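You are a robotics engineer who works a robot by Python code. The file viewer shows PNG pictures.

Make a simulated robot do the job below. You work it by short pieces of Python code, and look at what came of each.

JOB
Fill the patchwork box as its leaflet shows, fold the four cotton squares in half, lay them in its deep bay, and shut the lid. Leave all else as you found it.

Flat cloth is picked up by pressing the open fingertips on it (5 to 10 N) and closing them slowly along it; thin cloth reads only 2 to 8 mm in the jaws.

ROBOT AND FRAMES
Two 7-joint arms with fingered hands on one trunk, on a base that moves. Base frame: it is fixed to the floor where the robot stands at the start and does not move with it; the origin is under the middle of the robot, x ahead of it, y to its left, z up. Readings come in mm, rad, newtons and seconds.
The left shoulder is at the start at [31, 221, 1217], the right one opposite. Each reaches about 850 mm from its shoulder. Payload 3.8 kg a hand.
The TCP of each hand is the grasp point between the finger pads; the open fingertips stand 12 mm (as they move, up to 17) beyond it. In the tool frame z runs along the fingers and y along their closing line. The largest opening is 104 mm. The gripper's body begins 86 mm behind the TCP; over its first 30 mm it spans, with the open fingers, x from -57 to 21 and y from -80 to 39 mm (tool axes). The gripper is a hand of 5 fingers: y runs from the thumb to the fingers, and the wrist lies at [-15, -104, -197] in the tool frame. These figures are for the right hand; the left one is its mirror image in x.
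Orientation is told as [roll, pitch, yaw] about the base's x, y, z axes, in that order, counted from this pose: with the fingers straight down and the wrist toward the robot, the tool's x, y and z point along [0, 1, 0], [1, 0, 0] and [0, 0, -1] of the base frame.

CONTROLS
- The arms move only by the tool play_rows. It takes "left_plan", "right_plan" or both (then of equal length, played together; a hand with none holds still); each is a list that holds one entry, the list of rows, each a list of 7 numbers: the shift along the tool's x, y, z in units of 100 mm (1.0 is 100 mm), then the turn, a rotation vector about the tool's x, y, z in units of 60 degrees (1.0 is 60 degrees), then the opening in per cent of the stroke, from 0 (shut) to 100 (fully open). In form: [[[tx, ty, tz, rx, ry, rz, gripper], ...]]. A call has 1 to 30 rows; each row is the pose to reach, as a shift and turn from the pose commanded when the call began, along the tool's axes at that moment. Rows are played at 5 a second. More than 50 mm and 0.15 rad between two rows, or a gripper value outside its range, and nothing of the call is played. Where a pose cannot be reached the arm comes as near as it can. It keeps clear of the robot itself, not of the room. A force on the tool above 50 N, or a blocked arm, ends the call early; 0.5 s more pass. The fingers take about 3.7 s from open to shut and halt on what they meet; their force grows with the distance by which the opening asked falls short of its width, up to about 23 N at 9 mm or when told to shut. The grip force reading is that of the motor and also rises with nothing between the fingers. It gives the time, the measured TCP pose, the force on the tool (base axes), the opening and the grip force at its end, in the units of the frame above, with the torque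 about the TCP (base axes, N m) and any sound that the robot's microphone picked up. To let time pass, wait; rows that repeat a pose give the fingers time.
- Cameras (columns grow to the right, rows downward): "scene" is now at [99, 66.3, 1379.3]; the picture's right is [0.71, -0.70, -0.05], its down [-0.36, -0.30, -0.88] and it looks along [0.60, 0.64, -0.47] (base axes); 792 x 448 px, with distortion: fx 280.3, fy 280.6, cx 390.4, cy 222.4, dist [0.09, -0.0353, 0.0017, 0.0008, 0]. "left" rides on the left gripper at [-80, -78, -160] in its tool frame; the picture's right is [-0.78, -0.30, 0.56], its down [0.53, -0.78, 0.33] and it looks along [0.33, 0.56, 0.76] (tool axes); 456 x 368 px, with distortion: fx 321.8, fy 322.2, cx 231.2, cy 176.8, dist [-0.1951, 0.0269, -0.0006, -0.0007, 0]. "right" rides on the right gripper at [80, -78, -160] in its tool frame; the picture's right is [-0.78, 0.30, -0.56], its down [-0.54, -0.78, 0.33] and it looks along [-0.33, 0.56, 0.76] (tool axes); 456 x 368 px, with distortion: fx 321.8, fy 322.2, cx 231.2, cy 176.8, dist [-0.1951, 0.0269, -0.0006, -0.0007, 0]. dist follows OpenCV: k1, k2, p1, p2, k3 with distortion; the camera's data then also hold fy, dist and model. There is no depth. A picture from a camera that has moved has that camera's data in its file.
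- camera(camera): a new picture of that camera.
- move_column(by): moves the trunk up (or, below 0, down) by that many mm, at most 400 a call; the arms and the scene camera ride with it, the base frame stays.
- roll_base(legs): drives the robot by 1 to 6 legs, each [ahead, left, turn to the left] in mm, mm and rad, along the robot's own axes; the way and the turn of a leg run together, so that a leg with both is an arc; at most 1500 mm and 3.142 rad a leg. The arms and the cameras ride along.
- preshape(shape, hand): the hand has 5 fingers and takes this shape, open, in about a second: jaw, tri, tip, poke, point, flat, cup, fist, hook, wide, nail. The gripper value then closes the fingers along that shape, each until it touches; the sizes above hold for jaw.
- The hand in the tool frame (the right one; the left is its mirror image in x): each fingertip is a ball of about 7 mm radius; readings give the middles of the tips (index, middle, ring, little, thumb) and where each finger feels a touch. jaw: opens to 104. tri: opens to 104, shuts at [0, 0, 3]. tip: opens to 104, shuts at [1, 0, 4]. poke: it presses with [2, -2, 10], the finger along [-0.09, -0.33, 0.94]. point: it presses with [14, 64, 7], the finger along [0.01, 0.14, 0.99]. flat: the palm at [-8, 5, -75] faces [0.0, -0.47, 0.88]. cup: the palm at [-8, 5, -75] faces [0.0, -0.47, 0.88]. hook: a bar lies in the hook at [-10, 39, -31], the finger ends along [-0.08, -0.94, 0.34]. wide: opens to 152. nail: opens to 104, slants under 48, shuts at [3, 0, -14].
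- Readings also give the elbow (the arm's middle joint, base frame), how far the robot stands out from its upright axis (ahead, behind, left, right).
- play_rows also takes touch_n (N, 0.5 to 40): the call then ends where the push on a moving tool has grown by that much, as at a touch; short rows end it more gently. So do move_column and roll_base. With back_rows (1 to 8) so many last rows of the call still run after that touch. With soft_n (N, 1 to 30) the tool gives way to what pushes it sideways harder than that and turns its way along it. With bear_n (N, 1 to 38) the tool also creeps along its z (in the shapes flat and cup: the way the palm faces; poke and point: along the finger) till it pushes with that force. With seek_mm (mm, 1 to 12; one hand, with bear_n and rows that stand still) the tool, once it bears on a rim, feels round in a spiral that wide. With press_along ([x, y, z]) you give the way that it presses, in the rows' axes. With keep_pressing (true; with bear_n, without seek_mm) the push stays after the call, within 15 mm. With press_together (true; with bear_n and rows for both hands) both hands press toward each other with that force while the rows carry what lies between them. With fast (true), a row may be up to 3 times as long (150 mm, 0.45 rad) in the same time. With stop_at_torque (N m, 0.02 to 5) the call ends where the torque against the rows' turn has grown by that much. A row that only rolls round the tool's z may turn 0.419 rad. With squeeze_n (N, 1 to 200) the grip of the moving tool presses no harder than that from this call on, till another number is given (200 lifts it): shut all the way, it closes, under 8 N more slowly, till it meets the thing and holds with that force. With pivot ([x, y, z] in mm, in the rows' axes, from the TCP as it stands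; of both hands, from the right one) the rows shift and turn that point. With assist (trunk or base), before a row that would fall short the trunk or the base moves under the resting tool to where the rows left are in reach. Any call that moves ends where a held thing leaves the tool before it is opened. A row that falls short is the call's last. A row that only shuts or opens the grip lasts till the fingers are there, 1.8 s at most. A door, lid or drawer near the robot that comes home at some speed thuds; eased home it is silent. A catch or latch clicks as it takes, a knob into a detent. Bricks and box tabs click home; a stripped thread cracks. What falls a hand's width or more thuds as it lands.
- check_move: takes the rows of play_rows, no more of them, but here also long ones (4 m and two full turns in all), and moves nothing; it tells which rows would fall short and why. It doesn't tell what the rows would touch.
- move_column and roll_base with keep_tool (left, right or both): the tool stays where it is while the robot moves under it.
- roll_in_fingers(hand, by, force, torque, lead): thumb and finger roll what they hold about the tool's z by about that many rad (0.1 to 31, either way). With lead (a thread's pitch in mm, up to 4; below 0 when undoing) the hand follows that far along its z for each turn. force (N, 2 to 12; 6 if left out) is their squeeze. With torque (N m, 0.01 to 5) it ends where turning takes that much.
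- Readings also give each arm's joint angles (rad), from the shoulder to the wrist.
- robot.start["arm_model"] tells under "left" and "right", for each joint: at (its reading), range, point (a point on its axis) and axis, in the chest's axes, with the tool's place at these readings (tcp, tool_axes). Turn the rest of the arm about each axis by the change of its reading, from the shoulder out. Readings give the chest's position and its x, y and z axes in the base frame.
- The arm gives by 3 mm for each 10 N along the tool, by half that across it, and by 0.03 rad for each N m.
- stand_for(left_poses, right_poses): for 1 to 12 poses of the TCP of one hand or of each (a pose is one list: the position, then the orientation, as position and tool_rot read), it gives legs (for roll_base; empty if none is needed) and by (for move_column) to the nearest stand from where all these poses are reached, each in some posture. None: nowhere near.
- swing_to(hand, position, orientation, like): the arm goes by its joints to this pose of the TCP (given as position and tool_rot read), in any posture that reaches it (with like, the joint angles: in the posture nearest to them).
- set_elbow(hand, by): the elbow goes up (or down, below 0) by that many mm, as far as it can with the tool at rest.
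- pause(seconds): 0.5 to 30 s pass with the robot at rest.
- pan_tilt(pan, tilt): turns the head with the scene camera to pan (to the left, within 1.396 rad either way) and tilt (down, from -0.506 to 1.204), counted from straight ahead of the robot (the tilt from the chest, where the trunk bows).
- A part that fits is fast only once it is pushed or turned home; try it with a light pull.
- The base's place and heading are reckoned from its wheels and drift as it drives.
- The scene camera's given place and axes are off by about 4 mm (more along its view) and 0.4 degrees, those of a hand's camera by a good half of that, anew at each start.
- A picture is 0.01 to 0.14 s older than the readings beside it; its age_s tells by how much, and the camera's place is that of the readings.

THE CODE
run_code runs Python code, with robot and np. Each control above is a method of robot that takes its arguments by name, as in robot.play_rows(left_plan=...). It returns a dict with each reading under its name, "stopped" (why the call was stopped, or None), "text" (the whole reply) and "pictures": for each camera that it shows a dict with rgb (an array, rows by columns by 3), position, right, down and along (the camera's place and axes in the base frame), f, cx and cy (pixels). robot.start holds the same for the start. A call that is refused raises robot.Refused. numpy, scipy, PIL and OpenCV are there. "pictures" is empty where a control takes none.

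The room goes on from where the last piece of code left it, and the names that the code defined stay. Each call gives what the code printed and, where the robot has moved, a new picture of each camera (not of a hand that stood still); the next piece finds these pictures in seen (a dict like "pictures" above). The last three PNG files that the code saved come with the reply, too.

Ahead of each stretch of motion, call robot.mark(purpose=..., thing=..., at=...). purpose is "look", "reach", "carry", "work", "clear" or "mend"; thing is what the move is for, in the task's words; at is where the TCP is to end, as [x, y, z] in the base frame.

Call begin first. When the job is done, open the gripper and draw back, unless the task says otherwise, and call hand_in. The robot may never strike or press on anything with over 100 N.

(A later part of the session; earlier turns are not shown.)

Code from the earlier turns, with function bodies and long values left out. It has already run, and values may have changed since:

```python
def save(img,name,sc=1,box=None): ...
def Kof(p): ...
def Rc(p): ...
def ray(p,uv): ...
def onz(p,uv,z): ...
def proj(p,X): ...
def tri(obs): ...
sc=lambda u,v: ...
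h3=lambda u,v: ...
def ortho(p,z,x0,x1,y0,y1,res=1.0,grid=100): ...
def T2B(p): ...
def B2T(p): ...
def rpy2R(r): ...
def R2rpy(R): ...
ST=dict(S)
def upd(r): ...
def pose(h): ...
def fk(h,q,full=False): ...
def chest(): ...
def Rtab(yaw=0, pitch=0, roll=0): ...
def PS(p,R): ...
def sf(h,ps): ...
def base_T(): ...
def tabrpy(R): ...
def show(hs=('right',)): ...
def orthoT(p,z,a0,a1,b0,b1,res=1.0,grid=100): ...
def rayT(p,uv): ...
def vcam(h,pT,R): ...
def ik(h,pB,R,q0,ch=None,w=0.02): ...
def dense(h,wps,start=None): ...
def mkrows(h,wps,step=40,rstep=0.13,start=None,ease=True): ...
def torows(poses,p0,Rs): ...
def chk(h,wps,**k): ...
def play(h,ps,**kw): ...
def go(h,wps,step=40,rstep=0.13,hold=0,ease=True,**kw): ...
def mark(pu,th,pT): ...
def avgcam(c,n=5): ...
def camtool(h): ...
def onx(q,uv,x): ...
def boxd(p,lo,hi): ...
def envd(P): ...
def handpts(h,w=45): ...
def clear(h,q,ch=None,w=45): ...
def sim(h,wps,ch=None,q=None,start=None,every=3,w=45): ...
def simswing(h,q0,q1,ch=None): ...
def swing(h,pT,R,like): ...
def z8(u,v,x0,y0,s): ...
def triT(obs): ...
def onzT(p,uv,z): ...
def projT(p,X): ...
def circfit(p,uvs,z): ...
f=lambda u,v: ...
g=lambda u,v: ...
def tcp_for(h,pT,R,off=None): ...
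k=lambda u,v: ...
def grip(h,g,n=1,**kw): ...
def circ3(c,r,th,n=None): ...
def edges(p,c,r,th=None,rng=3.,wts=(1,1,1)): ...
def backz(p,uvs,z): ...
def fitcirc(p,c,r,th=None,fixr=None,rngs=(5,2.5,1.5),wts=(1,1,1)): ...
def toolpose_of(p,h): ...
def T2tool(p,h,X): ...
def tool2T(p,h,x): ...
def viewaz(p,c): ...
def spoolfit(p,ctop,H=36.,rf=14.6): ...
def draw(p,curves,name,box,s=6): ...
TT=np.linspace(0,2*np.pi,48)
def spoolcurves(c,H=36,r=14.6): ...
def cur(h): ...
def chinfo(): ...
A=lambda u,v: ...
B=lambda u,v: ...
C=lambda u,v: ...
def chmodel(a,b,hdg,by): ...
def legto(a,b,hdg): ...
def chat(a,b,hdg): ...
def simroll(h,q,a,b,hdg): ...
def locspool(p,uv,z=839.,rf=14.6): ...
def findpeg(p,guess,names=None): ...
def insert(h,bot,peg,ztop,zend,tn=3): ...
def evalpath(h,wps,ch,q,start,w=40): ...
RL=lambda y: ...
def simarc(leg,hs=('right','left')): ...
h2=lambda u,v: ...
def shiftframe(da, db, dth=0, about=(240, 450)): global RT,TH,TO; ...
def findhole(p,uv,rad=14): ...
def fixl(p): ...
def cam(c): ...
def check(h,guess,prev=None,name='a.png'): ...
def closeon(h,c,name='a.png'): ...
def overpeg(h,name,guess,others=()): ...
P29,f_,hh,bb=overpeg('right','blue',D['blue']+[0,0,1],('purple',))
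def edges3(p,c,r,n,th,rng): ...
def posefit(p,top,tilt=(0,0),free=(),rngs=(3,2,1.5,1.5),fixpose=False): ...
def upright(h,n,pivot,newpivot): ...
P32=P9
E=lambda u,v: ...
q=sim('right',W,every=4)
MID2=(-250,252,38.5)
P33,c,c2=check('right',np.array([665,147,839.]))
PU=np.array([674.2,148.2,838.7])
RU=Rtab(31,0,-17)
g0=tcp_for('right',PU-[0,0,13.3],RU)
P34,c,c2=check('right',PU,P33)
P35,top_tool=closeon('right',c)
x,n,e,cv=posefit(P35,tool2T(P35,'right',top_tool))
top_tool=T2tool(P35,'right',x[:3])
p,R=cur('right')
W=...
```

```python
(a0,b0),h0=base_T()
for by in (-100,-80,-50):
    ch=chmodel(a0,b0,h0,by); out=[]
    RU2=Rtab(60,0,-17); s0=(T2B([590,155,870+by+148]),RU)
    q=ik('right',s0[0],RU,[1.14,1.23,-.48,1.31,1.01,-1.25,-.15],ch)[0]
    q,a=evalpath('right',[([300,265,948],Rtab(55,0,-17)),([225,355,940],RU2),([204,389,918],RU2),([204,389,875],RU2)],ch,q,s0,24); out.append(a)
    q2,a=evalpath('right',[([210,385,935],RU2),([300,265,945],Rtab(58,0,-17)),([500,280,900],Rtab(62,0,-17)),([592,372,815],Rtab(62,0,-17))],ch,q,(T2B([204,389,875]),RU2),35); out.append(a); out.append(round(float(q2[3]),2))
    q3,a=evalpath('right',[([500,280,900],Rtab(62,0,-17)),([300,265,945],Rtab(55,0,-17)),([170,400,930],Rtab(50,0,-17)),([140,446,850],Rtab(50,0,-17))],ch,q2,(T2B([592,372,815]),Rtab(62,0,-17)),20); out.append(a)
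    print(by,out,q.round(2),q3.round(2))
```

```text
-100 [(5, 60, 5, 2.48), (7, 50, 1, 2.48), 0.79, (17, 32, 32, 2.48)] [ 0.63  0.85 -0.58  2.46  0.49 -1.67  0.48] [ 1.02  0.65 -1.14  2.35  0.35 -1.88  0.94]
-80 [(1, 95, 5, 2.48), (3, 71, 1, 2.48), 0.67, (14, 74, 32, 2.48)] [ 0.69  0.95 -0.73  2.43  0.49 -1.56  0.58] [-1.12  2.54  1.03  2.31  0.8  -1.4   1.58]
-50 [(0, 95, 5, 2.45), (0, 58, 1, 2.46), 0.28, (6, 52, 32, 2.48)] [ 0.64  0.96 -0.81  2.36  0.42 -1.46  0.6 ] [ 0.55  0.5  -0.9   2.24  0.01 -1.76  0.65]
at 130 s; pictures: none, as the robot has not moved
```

```python
p,R=cur('right'); RU2=Rtab(118,0,-17)
W=[(p+[-5,0,45],R),([480,190,930],Rtab(65,0,-17)),([295,275,945],Rtab(110,0,-17)),([228,358,938],RU2),([204,390,915],RU2)]
sim('right',W+[([204,390,875],RU2)],w=24,every=2); chk('right',W)
```

```text
0 [675. 148. 851.] e0 el [ 239.   83. 1007.] ((135, 'table'), (37, 'table', 0)) [1.46, 0.88, -0.59, 0.61, 0.83, -1.04, -0.42]
2 [637. 153. 899.] e0 el [ 225.   32. 1001.] ((129, 'table'), (86, 'table', 0)) [1.33, 1.05, -0.51, 0.96, 0.99, -1.2, -0.46]
4 [563. 169. 918.] e0 el [ 190.  -38. 1010.] ((141, 'table'), (105, 'table', 0)) [1.02, 1.31, -0.39, 1.39, 1.26, -1.21, -0.42]
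6 [488. 188. 929.] e0 el [ 145.  -89. 1090.] ((179, 'lid'), (116, 'table', 0)) [0.72, 1.7, -0.36, 1.7, 1.68, -0.96, -0.45]
8 [423. 209. 937.] e0 el [ 113. -103. 1131.] ((163, 'lid'), (104, 'lid', 13)) [0.85, 1.89, -0.56, 1.89, 1.98, -0.85, -0.7]
10 [363. 234. 942.] e0 el [  98. -112. 1135.] ((148, 'lid'), (65, 'lid', 6)) [0.97, 1.93, -0.64, 2.03, 2.14, -0.89, -0.91]
12 [306. 267. 945.] e0 el [ 102. -112. 1126.] ((130, 'lid'), (50, 'lid', 4)) [1.02, 1.89, -0.63, 2.13, 2.21, -0.97, -1.05]
14 [255. 321. 943.] e0 el [ 137.  -95. 1093.] ((105, 'lid'), (43, 'box', 0)) [0.94, 1.71, -0.46, 2.24, 2.07, -1.03, -0.88]
16 [210. 382. 927.] e0 el [ 189.  -36. 1000.] ((104, 'lid'), (29, 'box', 2)) [0.95, 1.29, -0.41, 2.3, 1.7, -1.24, -0.59]
18 [204. 390. 875.] e0 el [183. -41. 992.] ((98, 'lid'), (1, 'box', 7)) [0.83, 1.3, -0.48, 2.33, 1.57, -1.12, -0.61]
18 every row is in reach
right fingertips at the last pose, as now bent (base frame): [[408.0, 460.0, 909.0], [419.0, 474.0, 914.0], [436.0, 454.0, 980.0], [442.0, 462.0, 990.0], [443.0, 444.0, 912.0]]
at 130 s; pictures: scene
```

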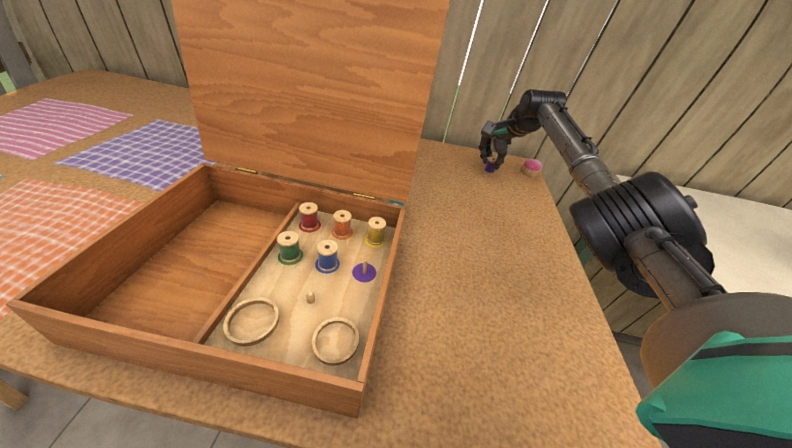

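```python
RU2=Rtab(113,0,-17)
W=[(p+[-5,0,45],R),([480,190,930],Rtab(65,0,-17)),([295,275,945],Rtab(108,0,-17)),([228,358,938],RU2),([204,390,912],RU2)]
mark('carry','purple spool',[204,390,875]); go('right',W); show()
P36=avgcam('right',4)
x,n,e,cv=posefit(P36,tool2T(P36,'right',top_tool)); print('spool',x[:3],'tilt',np.degrees(x[3:5]),'bottom',x[:3]-n*38.5,e)
f_=findpeg(P36,np.array([203,388,838.])); print(f_)
draw(P36,cv+[circ3(f_[0],18,TT)],'a.png',(110,180,280,310),8)
```

```text
stopped: None | t 133.9 | base (array([-245.54,  253.62]), np.float64(38.5)) | chest [-213.99  280.1  1064.2 ] | travel [-143.0, 313.0]
right [203.55 390.53 912.3 ] ypr [112.68  -0.23 -17.02] w 18.5 gf 6.4 F [-0.03  0.45  0.4 ] elbow [ 189.   -36.1 1004.9] q [0.997, 1.304, -0.517, 2.356, 1.587, -1.176, -0.447]
spool [203.27 388.64 922.31] tilt [-3.72 -0.9 ] bottom [205.76 389.24 883.89] 0.1723593052844667
(array([202.21, 383.82, 838.  ]), 17.89, 0.14, 58, array([202.74, 384.54, 836.7 ]))
at 134 s; pictures: scene, right, a.png
```

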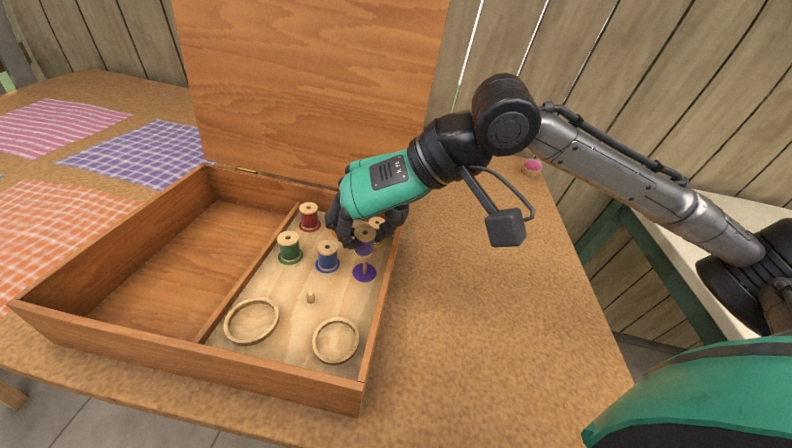

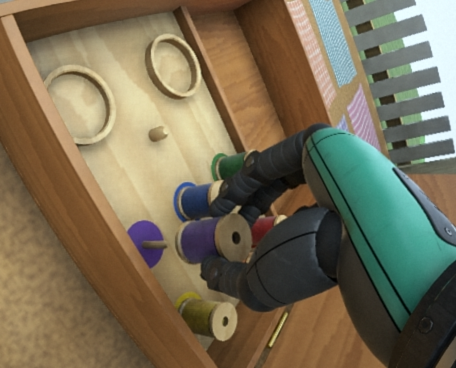

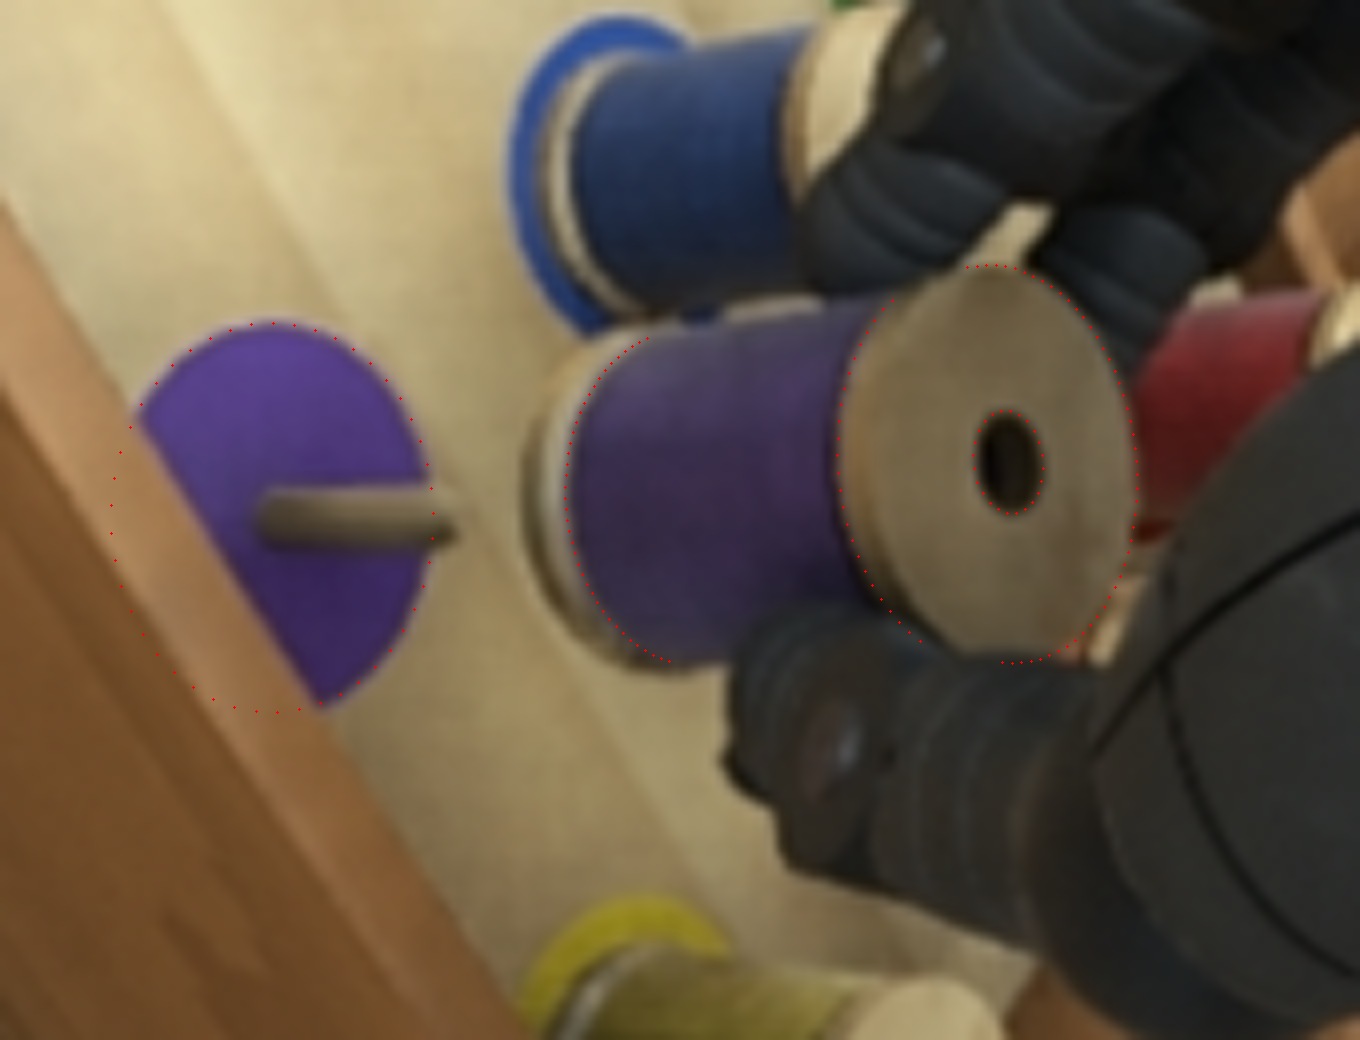

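```python
top_tool=T2tool(P36,'right',x[:3]); bot=x[:3]-n*38.5
pn,Rn=upright('right',n,bot,[202.7,384.5,872]); print(pn,tabrpy(Rn))
go('right',[(pn,Rn)],step=7,rstep=.04,ease=False); show()
P37=avgcam('right',4); S37=avgcam('scene',6)
x,n,e,cv=posefit(P37,tool2T(P37,'right',top_tool)); print('spool',x[:3],'tilt',np.degrees(x[3:5]),'bottom',x[:3]-n*38.5,e)
f_=findpeg(P37,np.array([202.3,384,838.])); print(f_)
draw(P37,cv+[circ3(f_[0],18,TT)],'a.png',(110,180,280,310),8)
fs=findpeg(S37,onzT(S37,(364,272),838)); off=fs[0]-f_[0]; print(fs,off)
draw(S37,[circ3(fs[0],18,TT)]+[circ3(fs[0]+[0,0,z-838],14.4,TT) for z in ((x[:3]-n*38.5)[2],x[2])],'b.png',(335,215,395,290),14)
```

```text
[202.34 386.23 900.47] [112.64  -0.83 -13.24]
stopped: None | t 134.7 | base (array([-245.54,  253.62]), np.float64(38.5)) | chest [-213.95  280.19 1064.2 ] | travel [-143.0, 313.0]
right [203.45 386.44 900.2 ] ypr [112.73  -1.03 -13.41] w 18.8 gf 6.6 F [0.2  0.46 0.3 ] elbow [ 186.05  -40.5  1005.  ] q [0.958, 1.321, -0.518, 2.327, 1.641, -1.152, -0.478]
spool [203.7  385.4  910.26] tilt [-0.13  0.23] bottom [203.79 385.24 871.76] 0.1559025108845327
(array([202.35, 383.41, 838.  ]), 18.09, 0.18, 59, array([201.99, 382.85, 838.97]))
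(array([204.63, 388.86, 838.  ]), 18.74, 0.1, 70, array([193.83, 386.86, 851.9 ])) [2.27 5.45 0.  ]
at 135 s; pictures: scene, right, a.png, b.png
```

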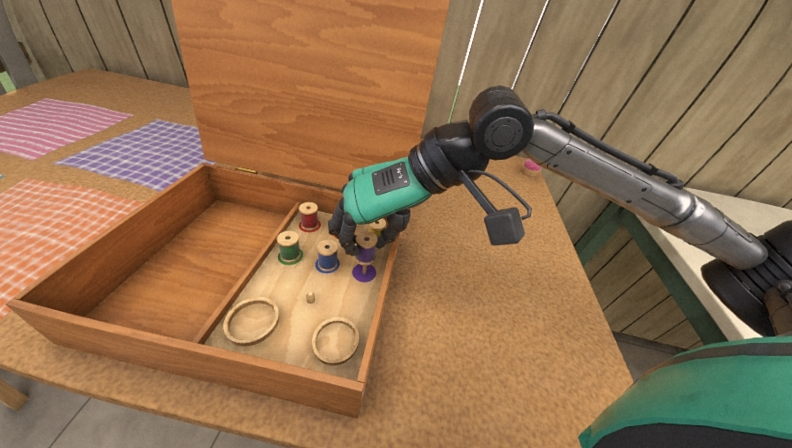

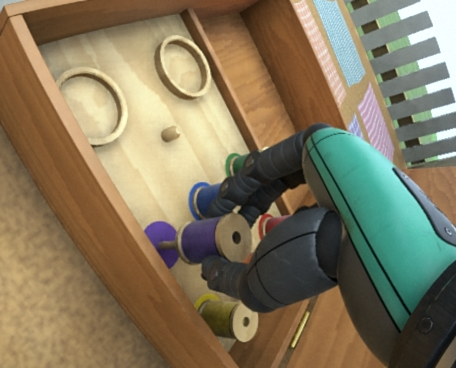

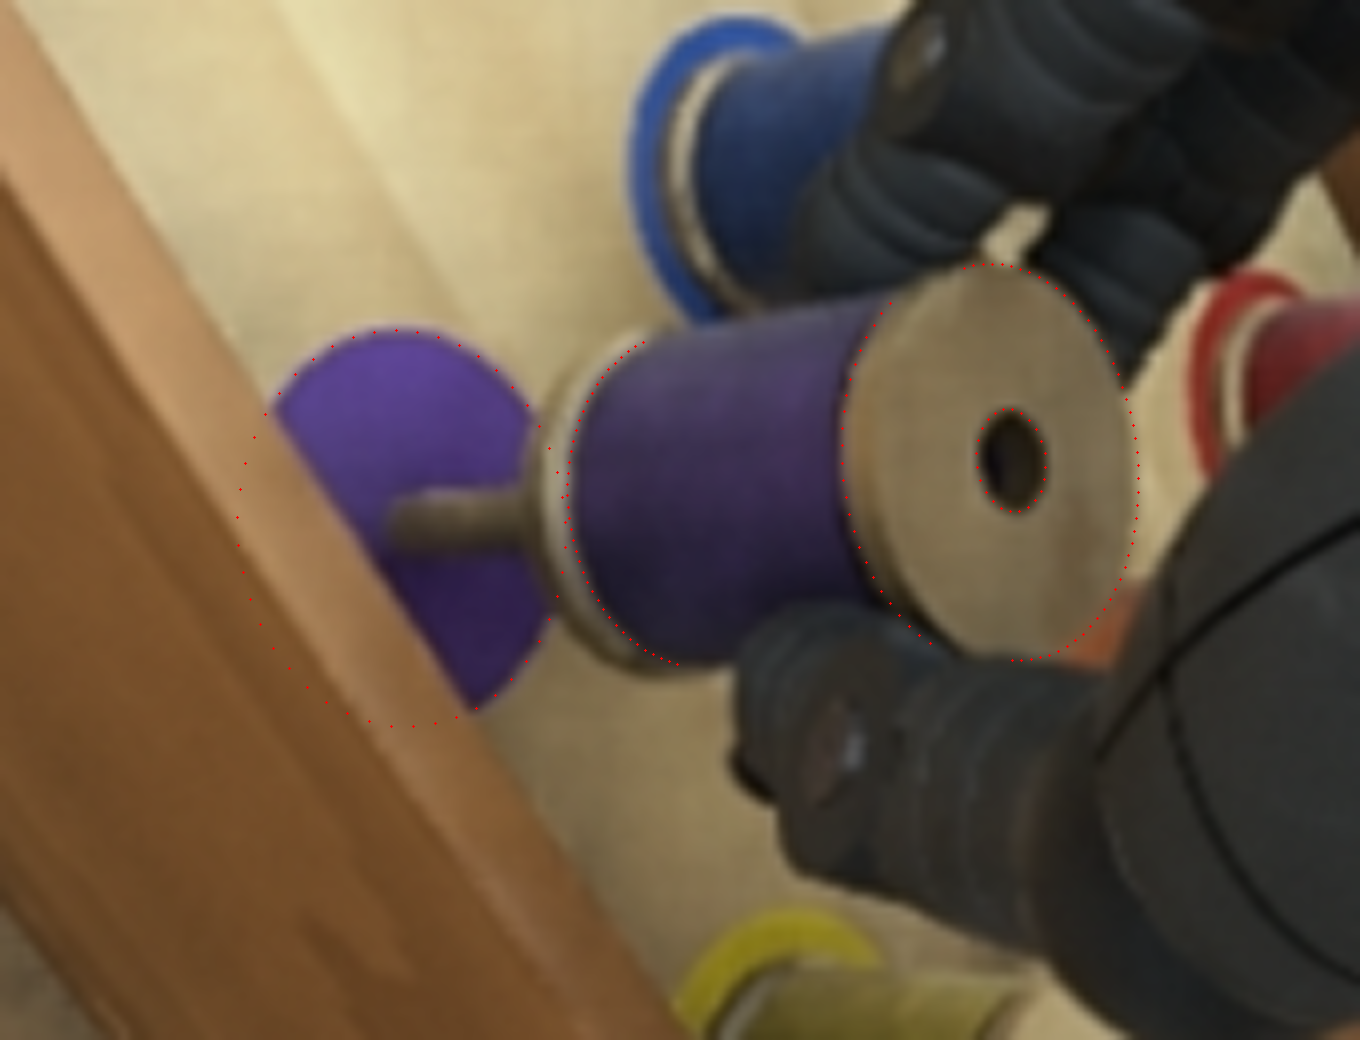

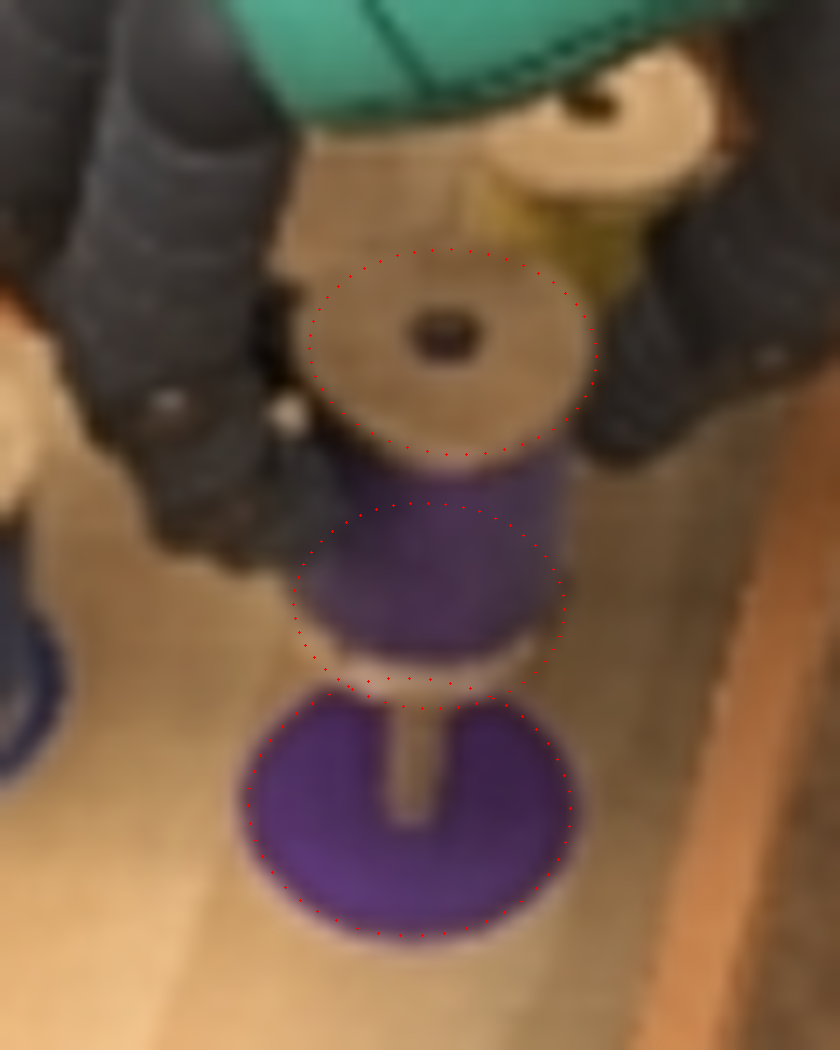

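```python
p,R=cur('right'); t=p+[-1.1,-1.3,0]
r=play('right',[(T2B(t-[0,0,dz]),R,0) for dz in (0.5,3,6,9,12,16,20,25)],touch_n=2.5); show()
P9=avgcam('right',2); save(P9['rgb'],'a.png',6,(110,170,300,330))
```

```text
stopped: None | t 136.7 | base (array([-245.45,  253.58]), np.float64(38.5)) | chest [-213.9   280.06 1064.2 ] | travel [-143.0, 313.0]
right [201.58 384.85 875.3 ] ypr [113.13  -0.92 -13.52] w 19.7 gf 6.3 F [1.4  0.49 1.  ] elbow [ 181.04  -47.93 1005.9 ] q [0.892, 1.351, -0.541, 2.34, 1.606, -1.077, -0.508]
at 137 s; pictures: scene, right, a.png
```

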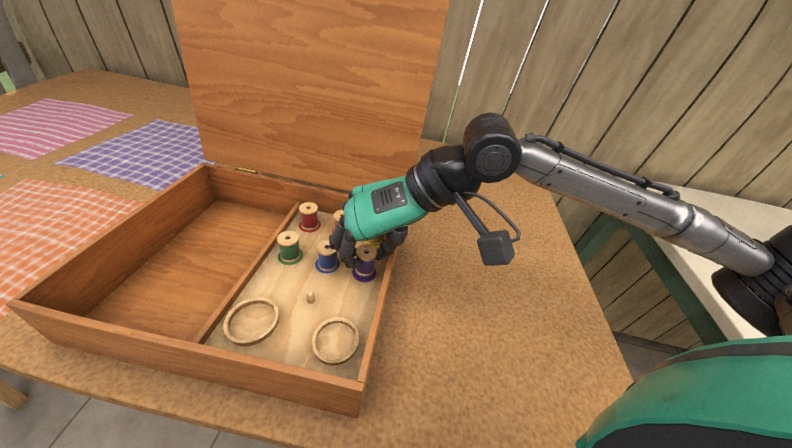

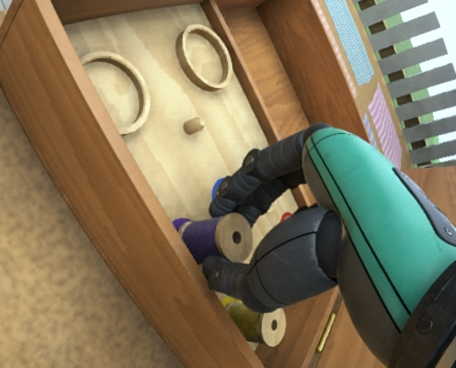

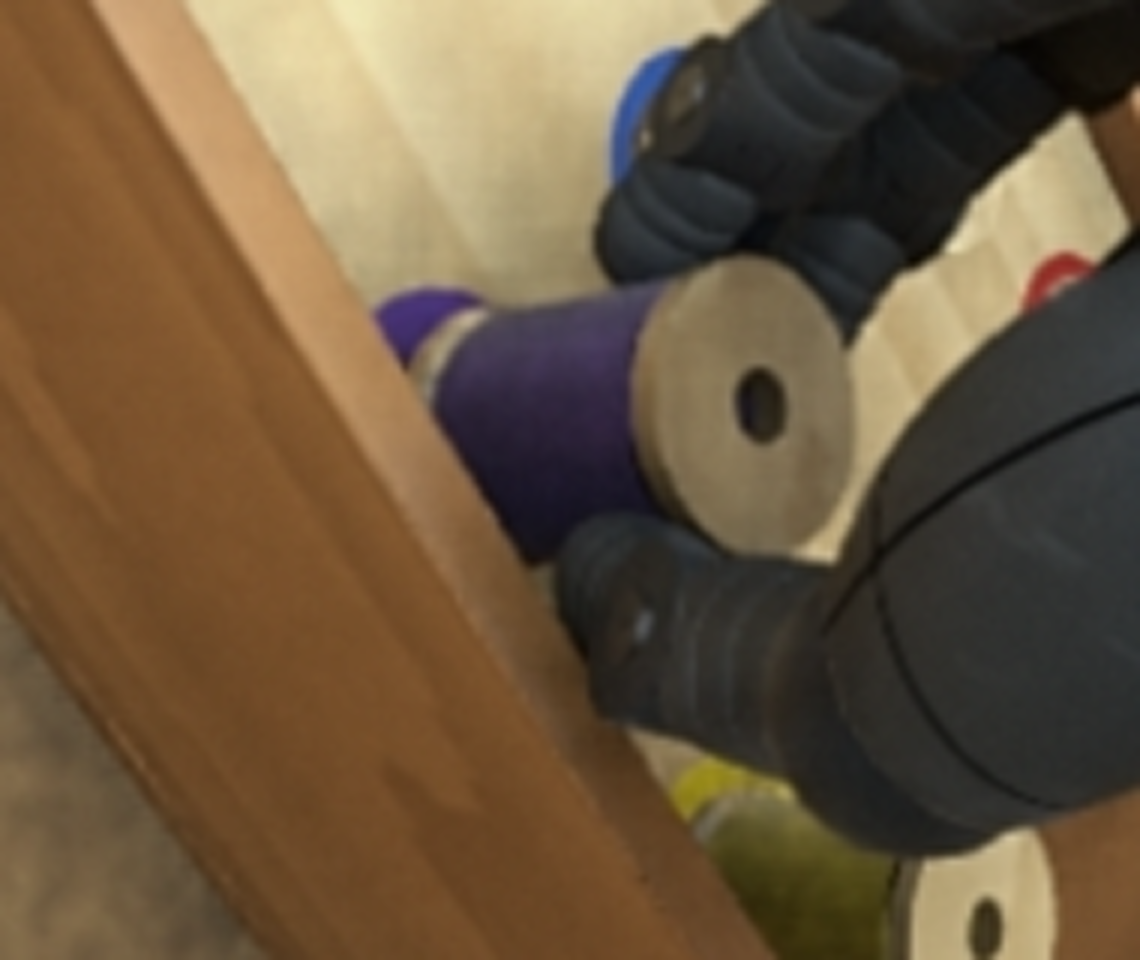

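```python
p,R=cur('right'); RTH=Rtab(52,0,-8)
W=[(p+[0,2,32],R,27),([215,375,940],Rtab(113,0,-15),36),([295,275,945],Rtab(105,0,-15),36),([470,255,915],Rtab(68,0,-10),36),([575,360,872],RTH,36)]
sim('right',W+[([592,372,815],RTH,36)],w=36,every=3)
mark('clear','purple spool',[215,375,940]); grip('right',27)
mark('reach','thimble',[592,372,815]); go('right',W); show()
P38=avgcam('right',4); save(P38['rgb'],'a.png',8,(110,160,250,290))
```

```text
0 [202. 387. 897.] e0 el [ 186.  -41. 1004.] ((102, 'lid'), (-1, 'box', 2)) [0.95, 1.32, -0.52, 2.33, 1.63, -1.15, -0.48]
3 [252. 319. 944.] e0 el [ 133.  -97. 1101.] ((110, 'lid'), (43, 'box', 0)) [0.9, 1.74, -0.41, 2.27, 2.04, -1.0, -0.75]
6 [338. 266. 942.] e0 el [ 116. -103. 1126.] ((120, 'lid'), (29, 'lid', 6)) [0.87, 1.86, -0.5, 2.06, 2.12, -0.94, -0.82]
9 [446. 256. 921.] e0 el [ 173.  -60. 1016.] ((123, 'lid'), (87, 'lid', 13)) [0.74, 1.39, -0.18, 1.74, 1.56, -1.23, -0.47]
12 [534. 307. 897.] e0 el [221.  43. 972.] ((100, 'table'), (46, 'lid', 17)) [1.18, 0.98, -0.45, 1.34, 1.14, -1.34, -0.36]
15 [589. 370. 832.] e0 el [235. 132. 970.] ((86, 'lid'), (20, 'table', 0)) [1.36, 0.69, -0.58, 0.89, 0.94, -1.16, -0.36]
16 [592. 372. 815.] e0 el [234. 137. 966.] ((87, 'lid'), (3, 'table', 0)) [1.35, 0.67, -0.58, 0.85, 0.93, -1.12, -0.39]
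stopped: None | t 141.7 | base (array([-245.54,  253.62]), np.float64(38.5)) | chest [-213.82  280.24 1063.4 ] | travel [-143.0, 313.0]
right [575.54 357.56 872.1 ] ypr [52.    0.17 -8.02] w 36.8 gf 0.1 F [0.03 0.32 0.5 ] elbow [237.11 107.19 982.2 ] q [1.386, 0.789, -0.634, 1.033, 1.004, -1.239, -0.29]
at 142 s; pictures: scene, right, a.png
```

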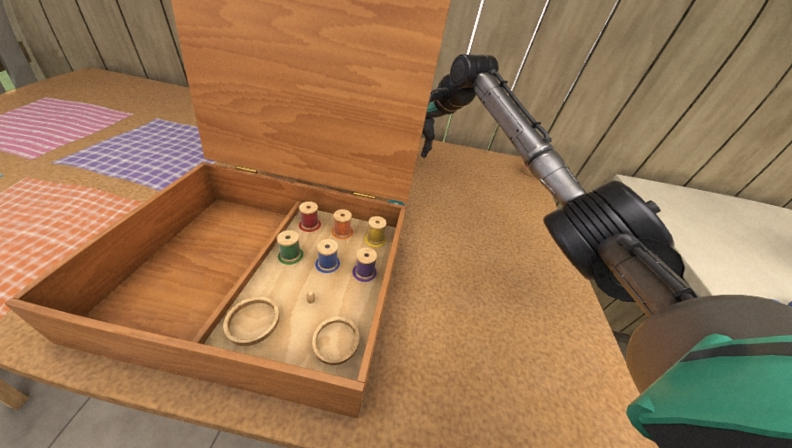

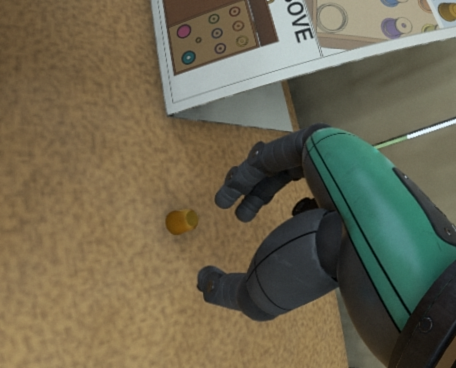

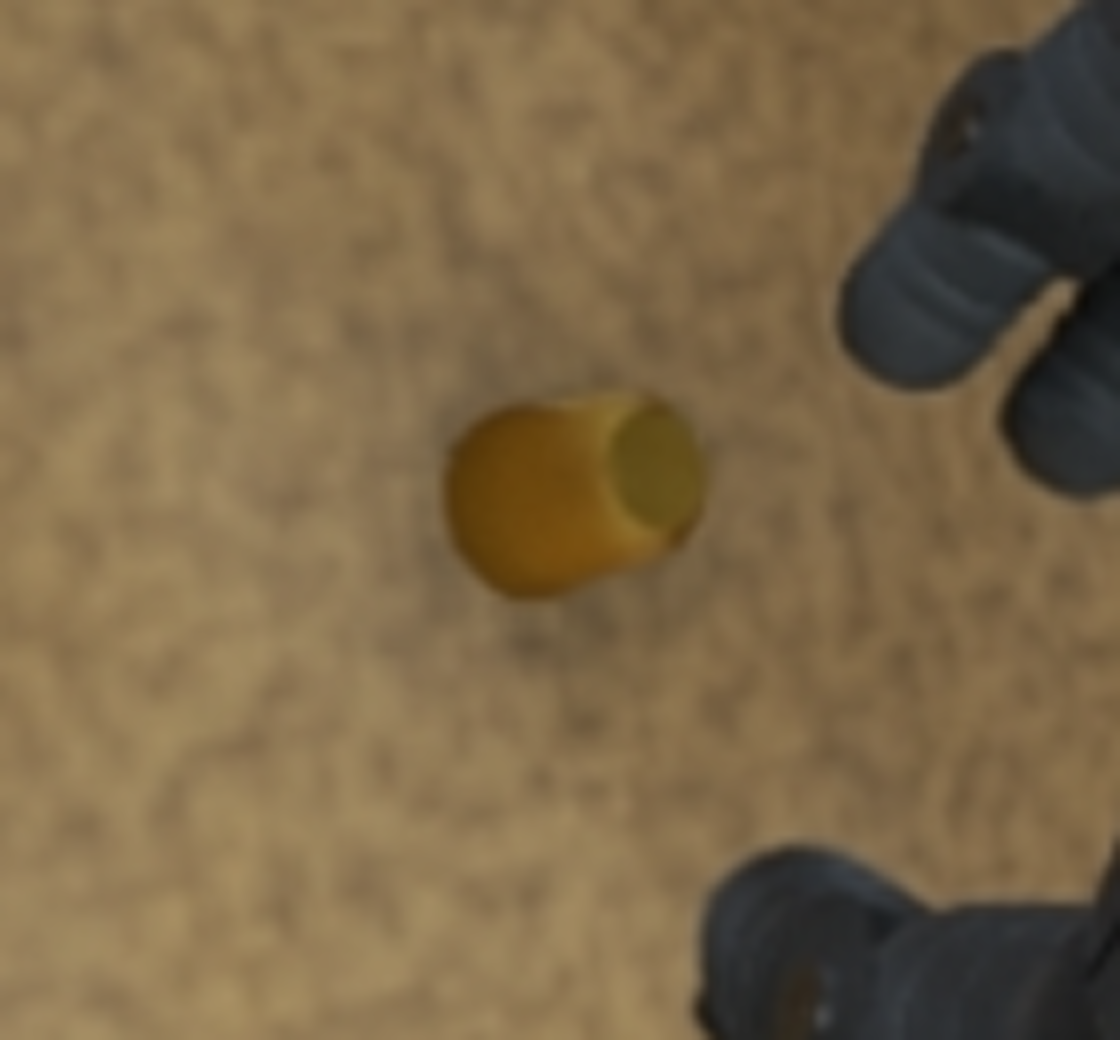

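```python
F=lambda u,v:z8(u,v,110,160,8)
b=fitcirc(P38,onzT(P38,F(530,502),800.5),10,th=viewaz(P38,[592,372])+np.linspace(-1.5,1.5,40),rngs=(3,2,1.5)); print(b)
o,d=rayT(P38,F(655,466)); t=((b[0]-o)[:2]@d[:2])/(d[:2]@d[:2]); TT_=o+d*t; print('top',TT_)
TB=np.array([(b[0][0]+TT_[0])/2,(b[0][1]+TT_[1])/2,800.5])
g0=tcp_for('right',TB+[0,0,12.5],RTH,np.array([0.3,-2.8,3.5])); print(g0)
mark('reach','thimble',g0)
go('right',[(g0+[-2,-1,25],RTH,36),(g0,RTH,34)],step=18); show()
P39=avgcam('right',4)
b=fitcirc(P39,TB,10,th=viewaz(P39,TB)+np.linspace(-1.5,1.5,40),rngs=(5,3,2,1.5)); print(b,T2tool(P39,'right',b[0]+[0,0,12.5]),ST['right_fingertips'])
draw(P39,[circ3(b[0],b[1],TT),circ3(b[0]+[0,0,TT_[2]-800.5],6,TT)],'a.png',(160,180,280,310),8)
```

```text
(array([588.97, 375.65, 800.5 ]), np.float64(9.798416661902051), 0.04677756021771717, 40)
top [588.95 375.85 823.09]
[590.53 378.07 816.51]
stopped: None | t 143.1 | base (array([-245.54,  253.62]), np.float64(38.5)) | chest [-213.78  280.33 1063.4 ] | travel [-143.0, 313.0]
right [590.81 377.91 815.6 ] ypr [51.89  0.11 -8.19] w 35.8 gf 0.0 F [0.06 0.41 0.5 ] elbow [235.55 137.3  971.  ] q [1.374, 0.684, -0.651, 0.85, 0.97, -1.105, -0.36]
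(array([589.12, 375.86, 800.5 ]), np.float64(9.74570729700425), 0.05427997397984363, 40) [ 0.99 -2.92  2.54] [[8.8, 24.8, 4.5], [-9.5, 24.8, 4.4], [-25.1, -6.8, -56.2], [-37.4, -7.5, -62.2], [0.5, -26.2, 3.4]]
at 143 s; pictures: scene, right, a.png
```

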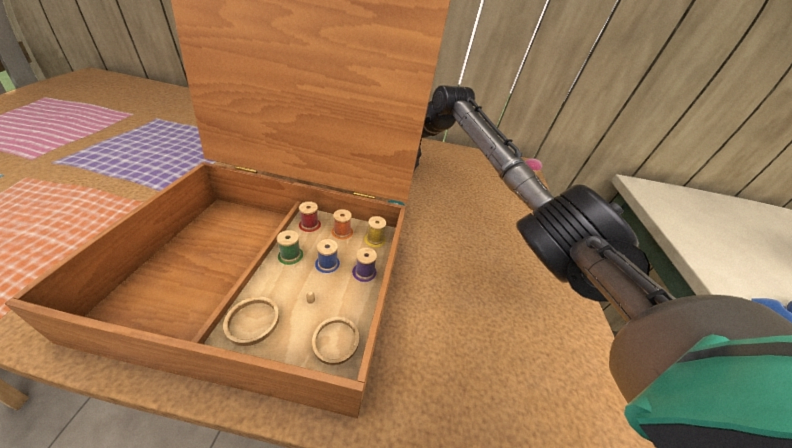

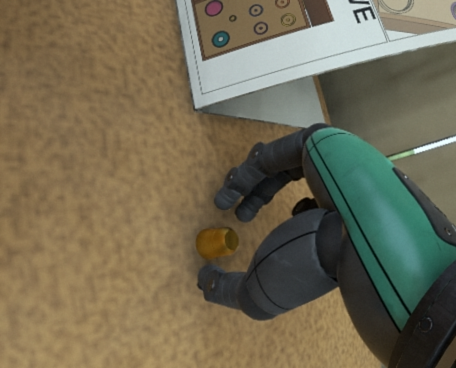

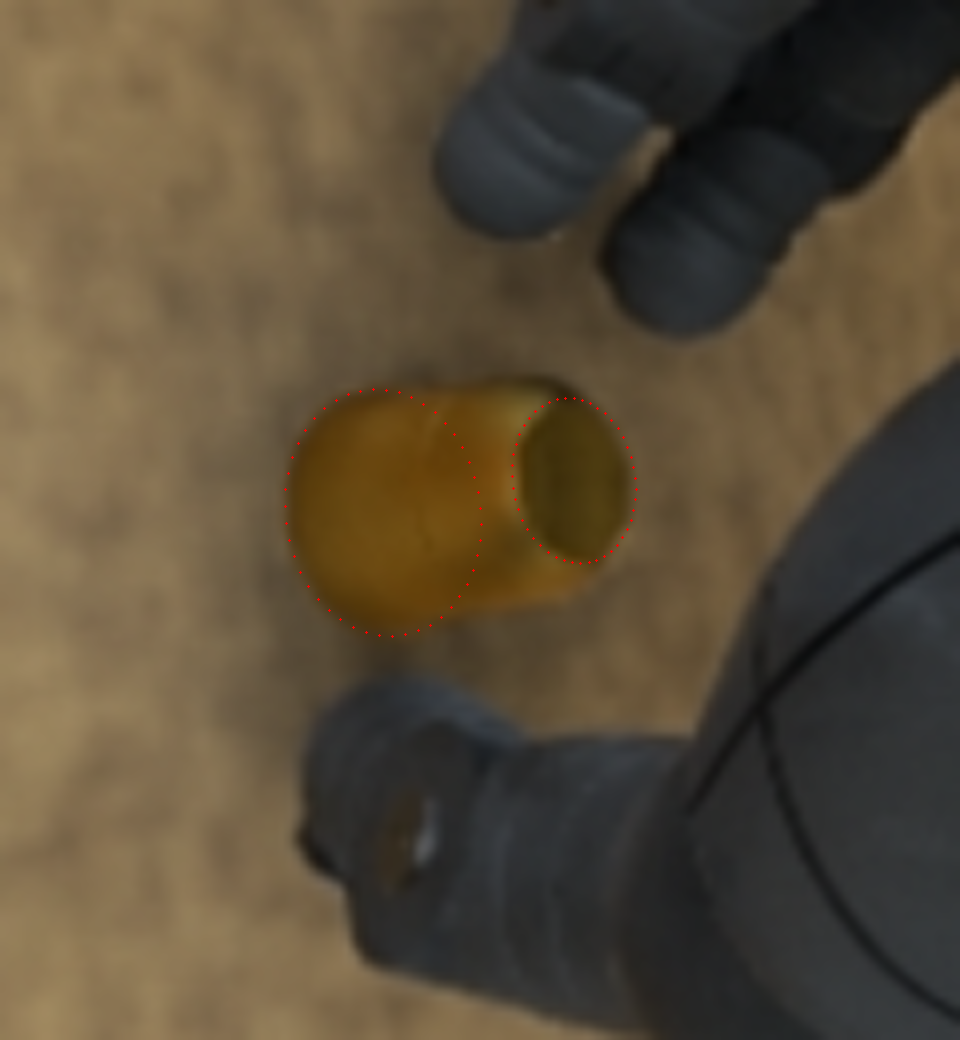

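```python
r=grip('right',0,n=1,squeeze_n=5); show(); print(r['right_fingertips'],r.get('right_touch'))
P40=avgcam('right',4)
draw(P40,[circ3(b[0],b[1],TT),circ3(b[0]+[0,0,22.6],6,TT)],'a.png',(160,180,280,310),8)
```

```text
stopped: None | t 144.8 | base (array([-245.54,  253.62]), np.float64(38.5)) | chest [-213.78  280.33 1063.4 ] | travel [-143.0, 313.0]
right [590.87 378.32 816.4 ] ypr [52.    0.   -8.19] w 9.9 gf 4.8 F [-0.03  0.45  0.6 ] elbow [235.55 137.3  971.  ] q [1.375, 0.682, -0.651, 0.85, 0.97, -1.105, -0.36]
[[8.8, 7.7, 5.0], [-9.4, 12.5, 3.7], [-25.2, -7.3, -60.1], [-36.0, -7.1, -66.3], [0.5, -14.9, 2.8]] [[5.0, 5.1, 4.8], [-7.9, 7.7, 4.3], None, None, [-0.7, -10.0, 3.5]]
at 145 s; pictures: scene, right, a.png
```

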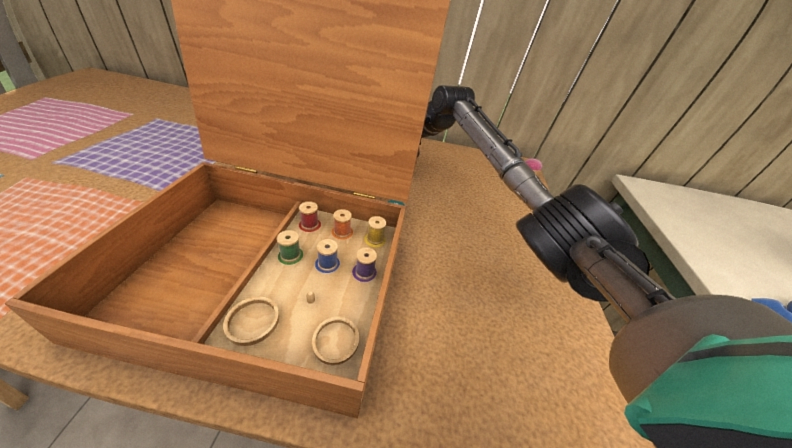

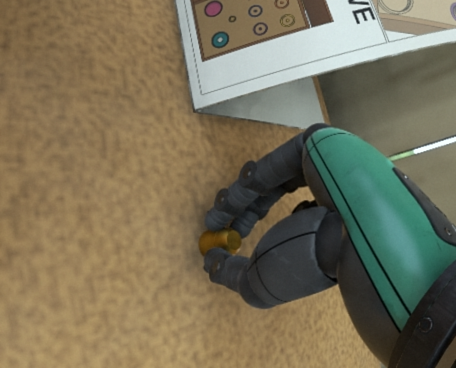

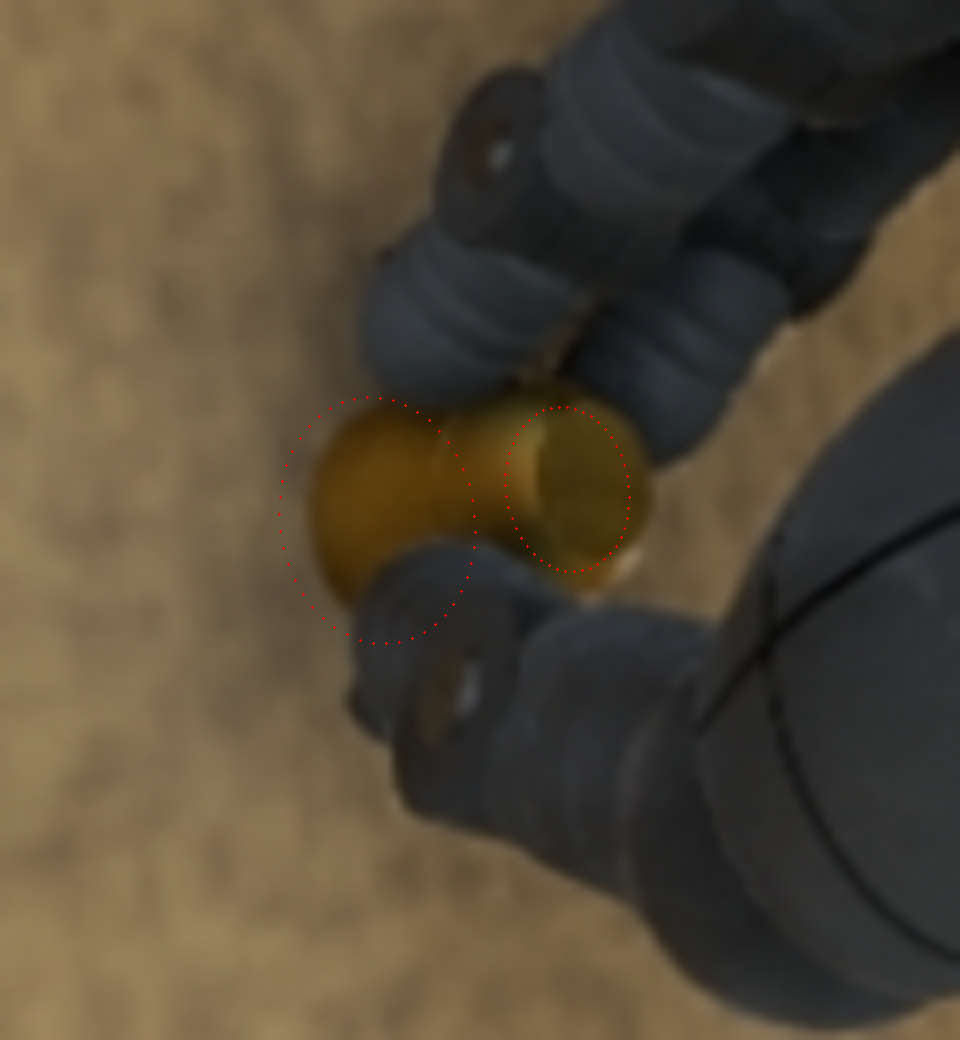

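```python
tb=fitcirc(P40,b[0]+[2,-2,0],9.75,th=viewaz(P40,TB)+np.linspace(-1.3,.7,30),rngs=(3,2,1.5)); print(tb)
ttop=onzT(P40,z8(595,490,160,180,8),823.1); print(ttop); top_tool=T2tool(P40,'right',ttop)
p,R=cur('right'); RT2=Rtab(122,0,-8)
W=[(p+[-4,-4,45],R),([470,250,920],Rtab(72,0,-8)),([300,268,940],Rtab(112,0,-8)),([185,385,935],RT2),([139,443,888],RT2)]
sim('right',W+[([139,443,855],RT2)],w=12,every=2)
```

```text
(array([591.33, 375.48, 800.5 ]), np.float64(9.300780000650265), 0.029529080792272566, 30)
[591.67 375.34 823.1 ]
0 [590. 377. 838.] e0 el [238. 136. 978.] ((81, 'lid'), (26, 'table', 0)) [1.4, 0.69, -0.65, 0.87, 0.97, -1.15, -0.35]
2 [562. 338. 889.] e0 el [235.  85. 982.] ((108, 'lid'), (49, 'lid', 17)) [1.35, 0.86, -0.57, 1.12, 1.1, -1.3, -0.41]
4 [516. 278. 909.] e0 el [212.  10. 984.] ((112, 'table'), (81, 'lid', 17)) [1.14, 1.11, -0.44, 1.4, 1.33, -1.35, -0.47]
6 [454. 250. 923.] e0 el [ 181.  -51. 1012.] ((136, 'lid'), (99, 'lid', 13)) [0.88, 1.35, -0.29, 1.63, 1.62, -1.3, -0.56]
8 [392. 254. 933.] e0 el [ 155.  -82. 1070.] ((126, 'lid'), (56, 'lid', 5)) [0.65, 1.61, -0.2, 1.79, 1.98, -1.17, -0.78]
10 [328. 263. 939.] e0 el [ 133.  -94. 1115.] ((117, 'lid'), (42, 'lid', 6)) [0.73, 1.79, -0.35, 1.95, 2.25, -1.12, -1.01]
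12 [265. 288. 940.] e0 el [ 131.  -95. 1116.] ((105, 'lid'), (51, 'lid', 10)) [0.76, 1.8, -0.34, 2.11, 2.28, -1.12, -1.02]
14 [214. 347. 937.] e0 el [185. -40. 996.] ((91, 'lid'), (36, 'box', 0)) [0.86, 1.28, -0.25, 2.21, 1.88, -1.41, -0.65]
16 [167. 407. 927.] e0 el [212.  28. 959.] ((87, 'table'), (44, 'box', 2)) [1.07, 1.02, -0.49, 2.25, 1.68, -1.47, -0.46]
18 [139. 443. 873.] e0 el [209.  50. 932.] ((60, 'table'), (53, 'box', 8)) [1.02, 0.92, -0.64, 2.27, 1.47, -1.38, -0.41]
19 [139. 443. 855.] e0 el [204.  44. 927.] ((55, 'table'), (43, 'table', 0)) [0.98, 0.93, -0.66, 2.27, 1.44, -1.34, -0.43]
at 145 s; pictures: none, as the robot has not moved
```

```python
mark('carry','thimble',[139,443,856]); go('right',W); show()
P41=avgcam('right',4); tt=tool2T(P41,'right',top_tool); print(tt)
draw(P41,[circ3(tt,6,TT),circ3(tt-[0,0,22.6],9.7,TT),circ3([138,442,838],5.6,TT),circ3([138,442,854],2.5,TT)],'a.png',(130,180,280,310),8)
```

```text
stopped: None | t 149.1 | base (array([-245.54,  253.62]), np.float64(38.5)) | chest [-214.08  280.14 1064.4 ] | travel [-143.0, 313.0]
right [138.79 443.98 888.6 ] ypr [121.67  -0.11  -7.91] w 9.9 gf 5.1 F [0.12 0.28 0.6 ] elbow [212.33  54.7  939.  ] q [1.063, 0.913, -0.642, 2.267, 1.494, -1.403, -0.382]
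[142.36 443.8  894.82]
at 149 s; pictures: scene, right, a.png
```

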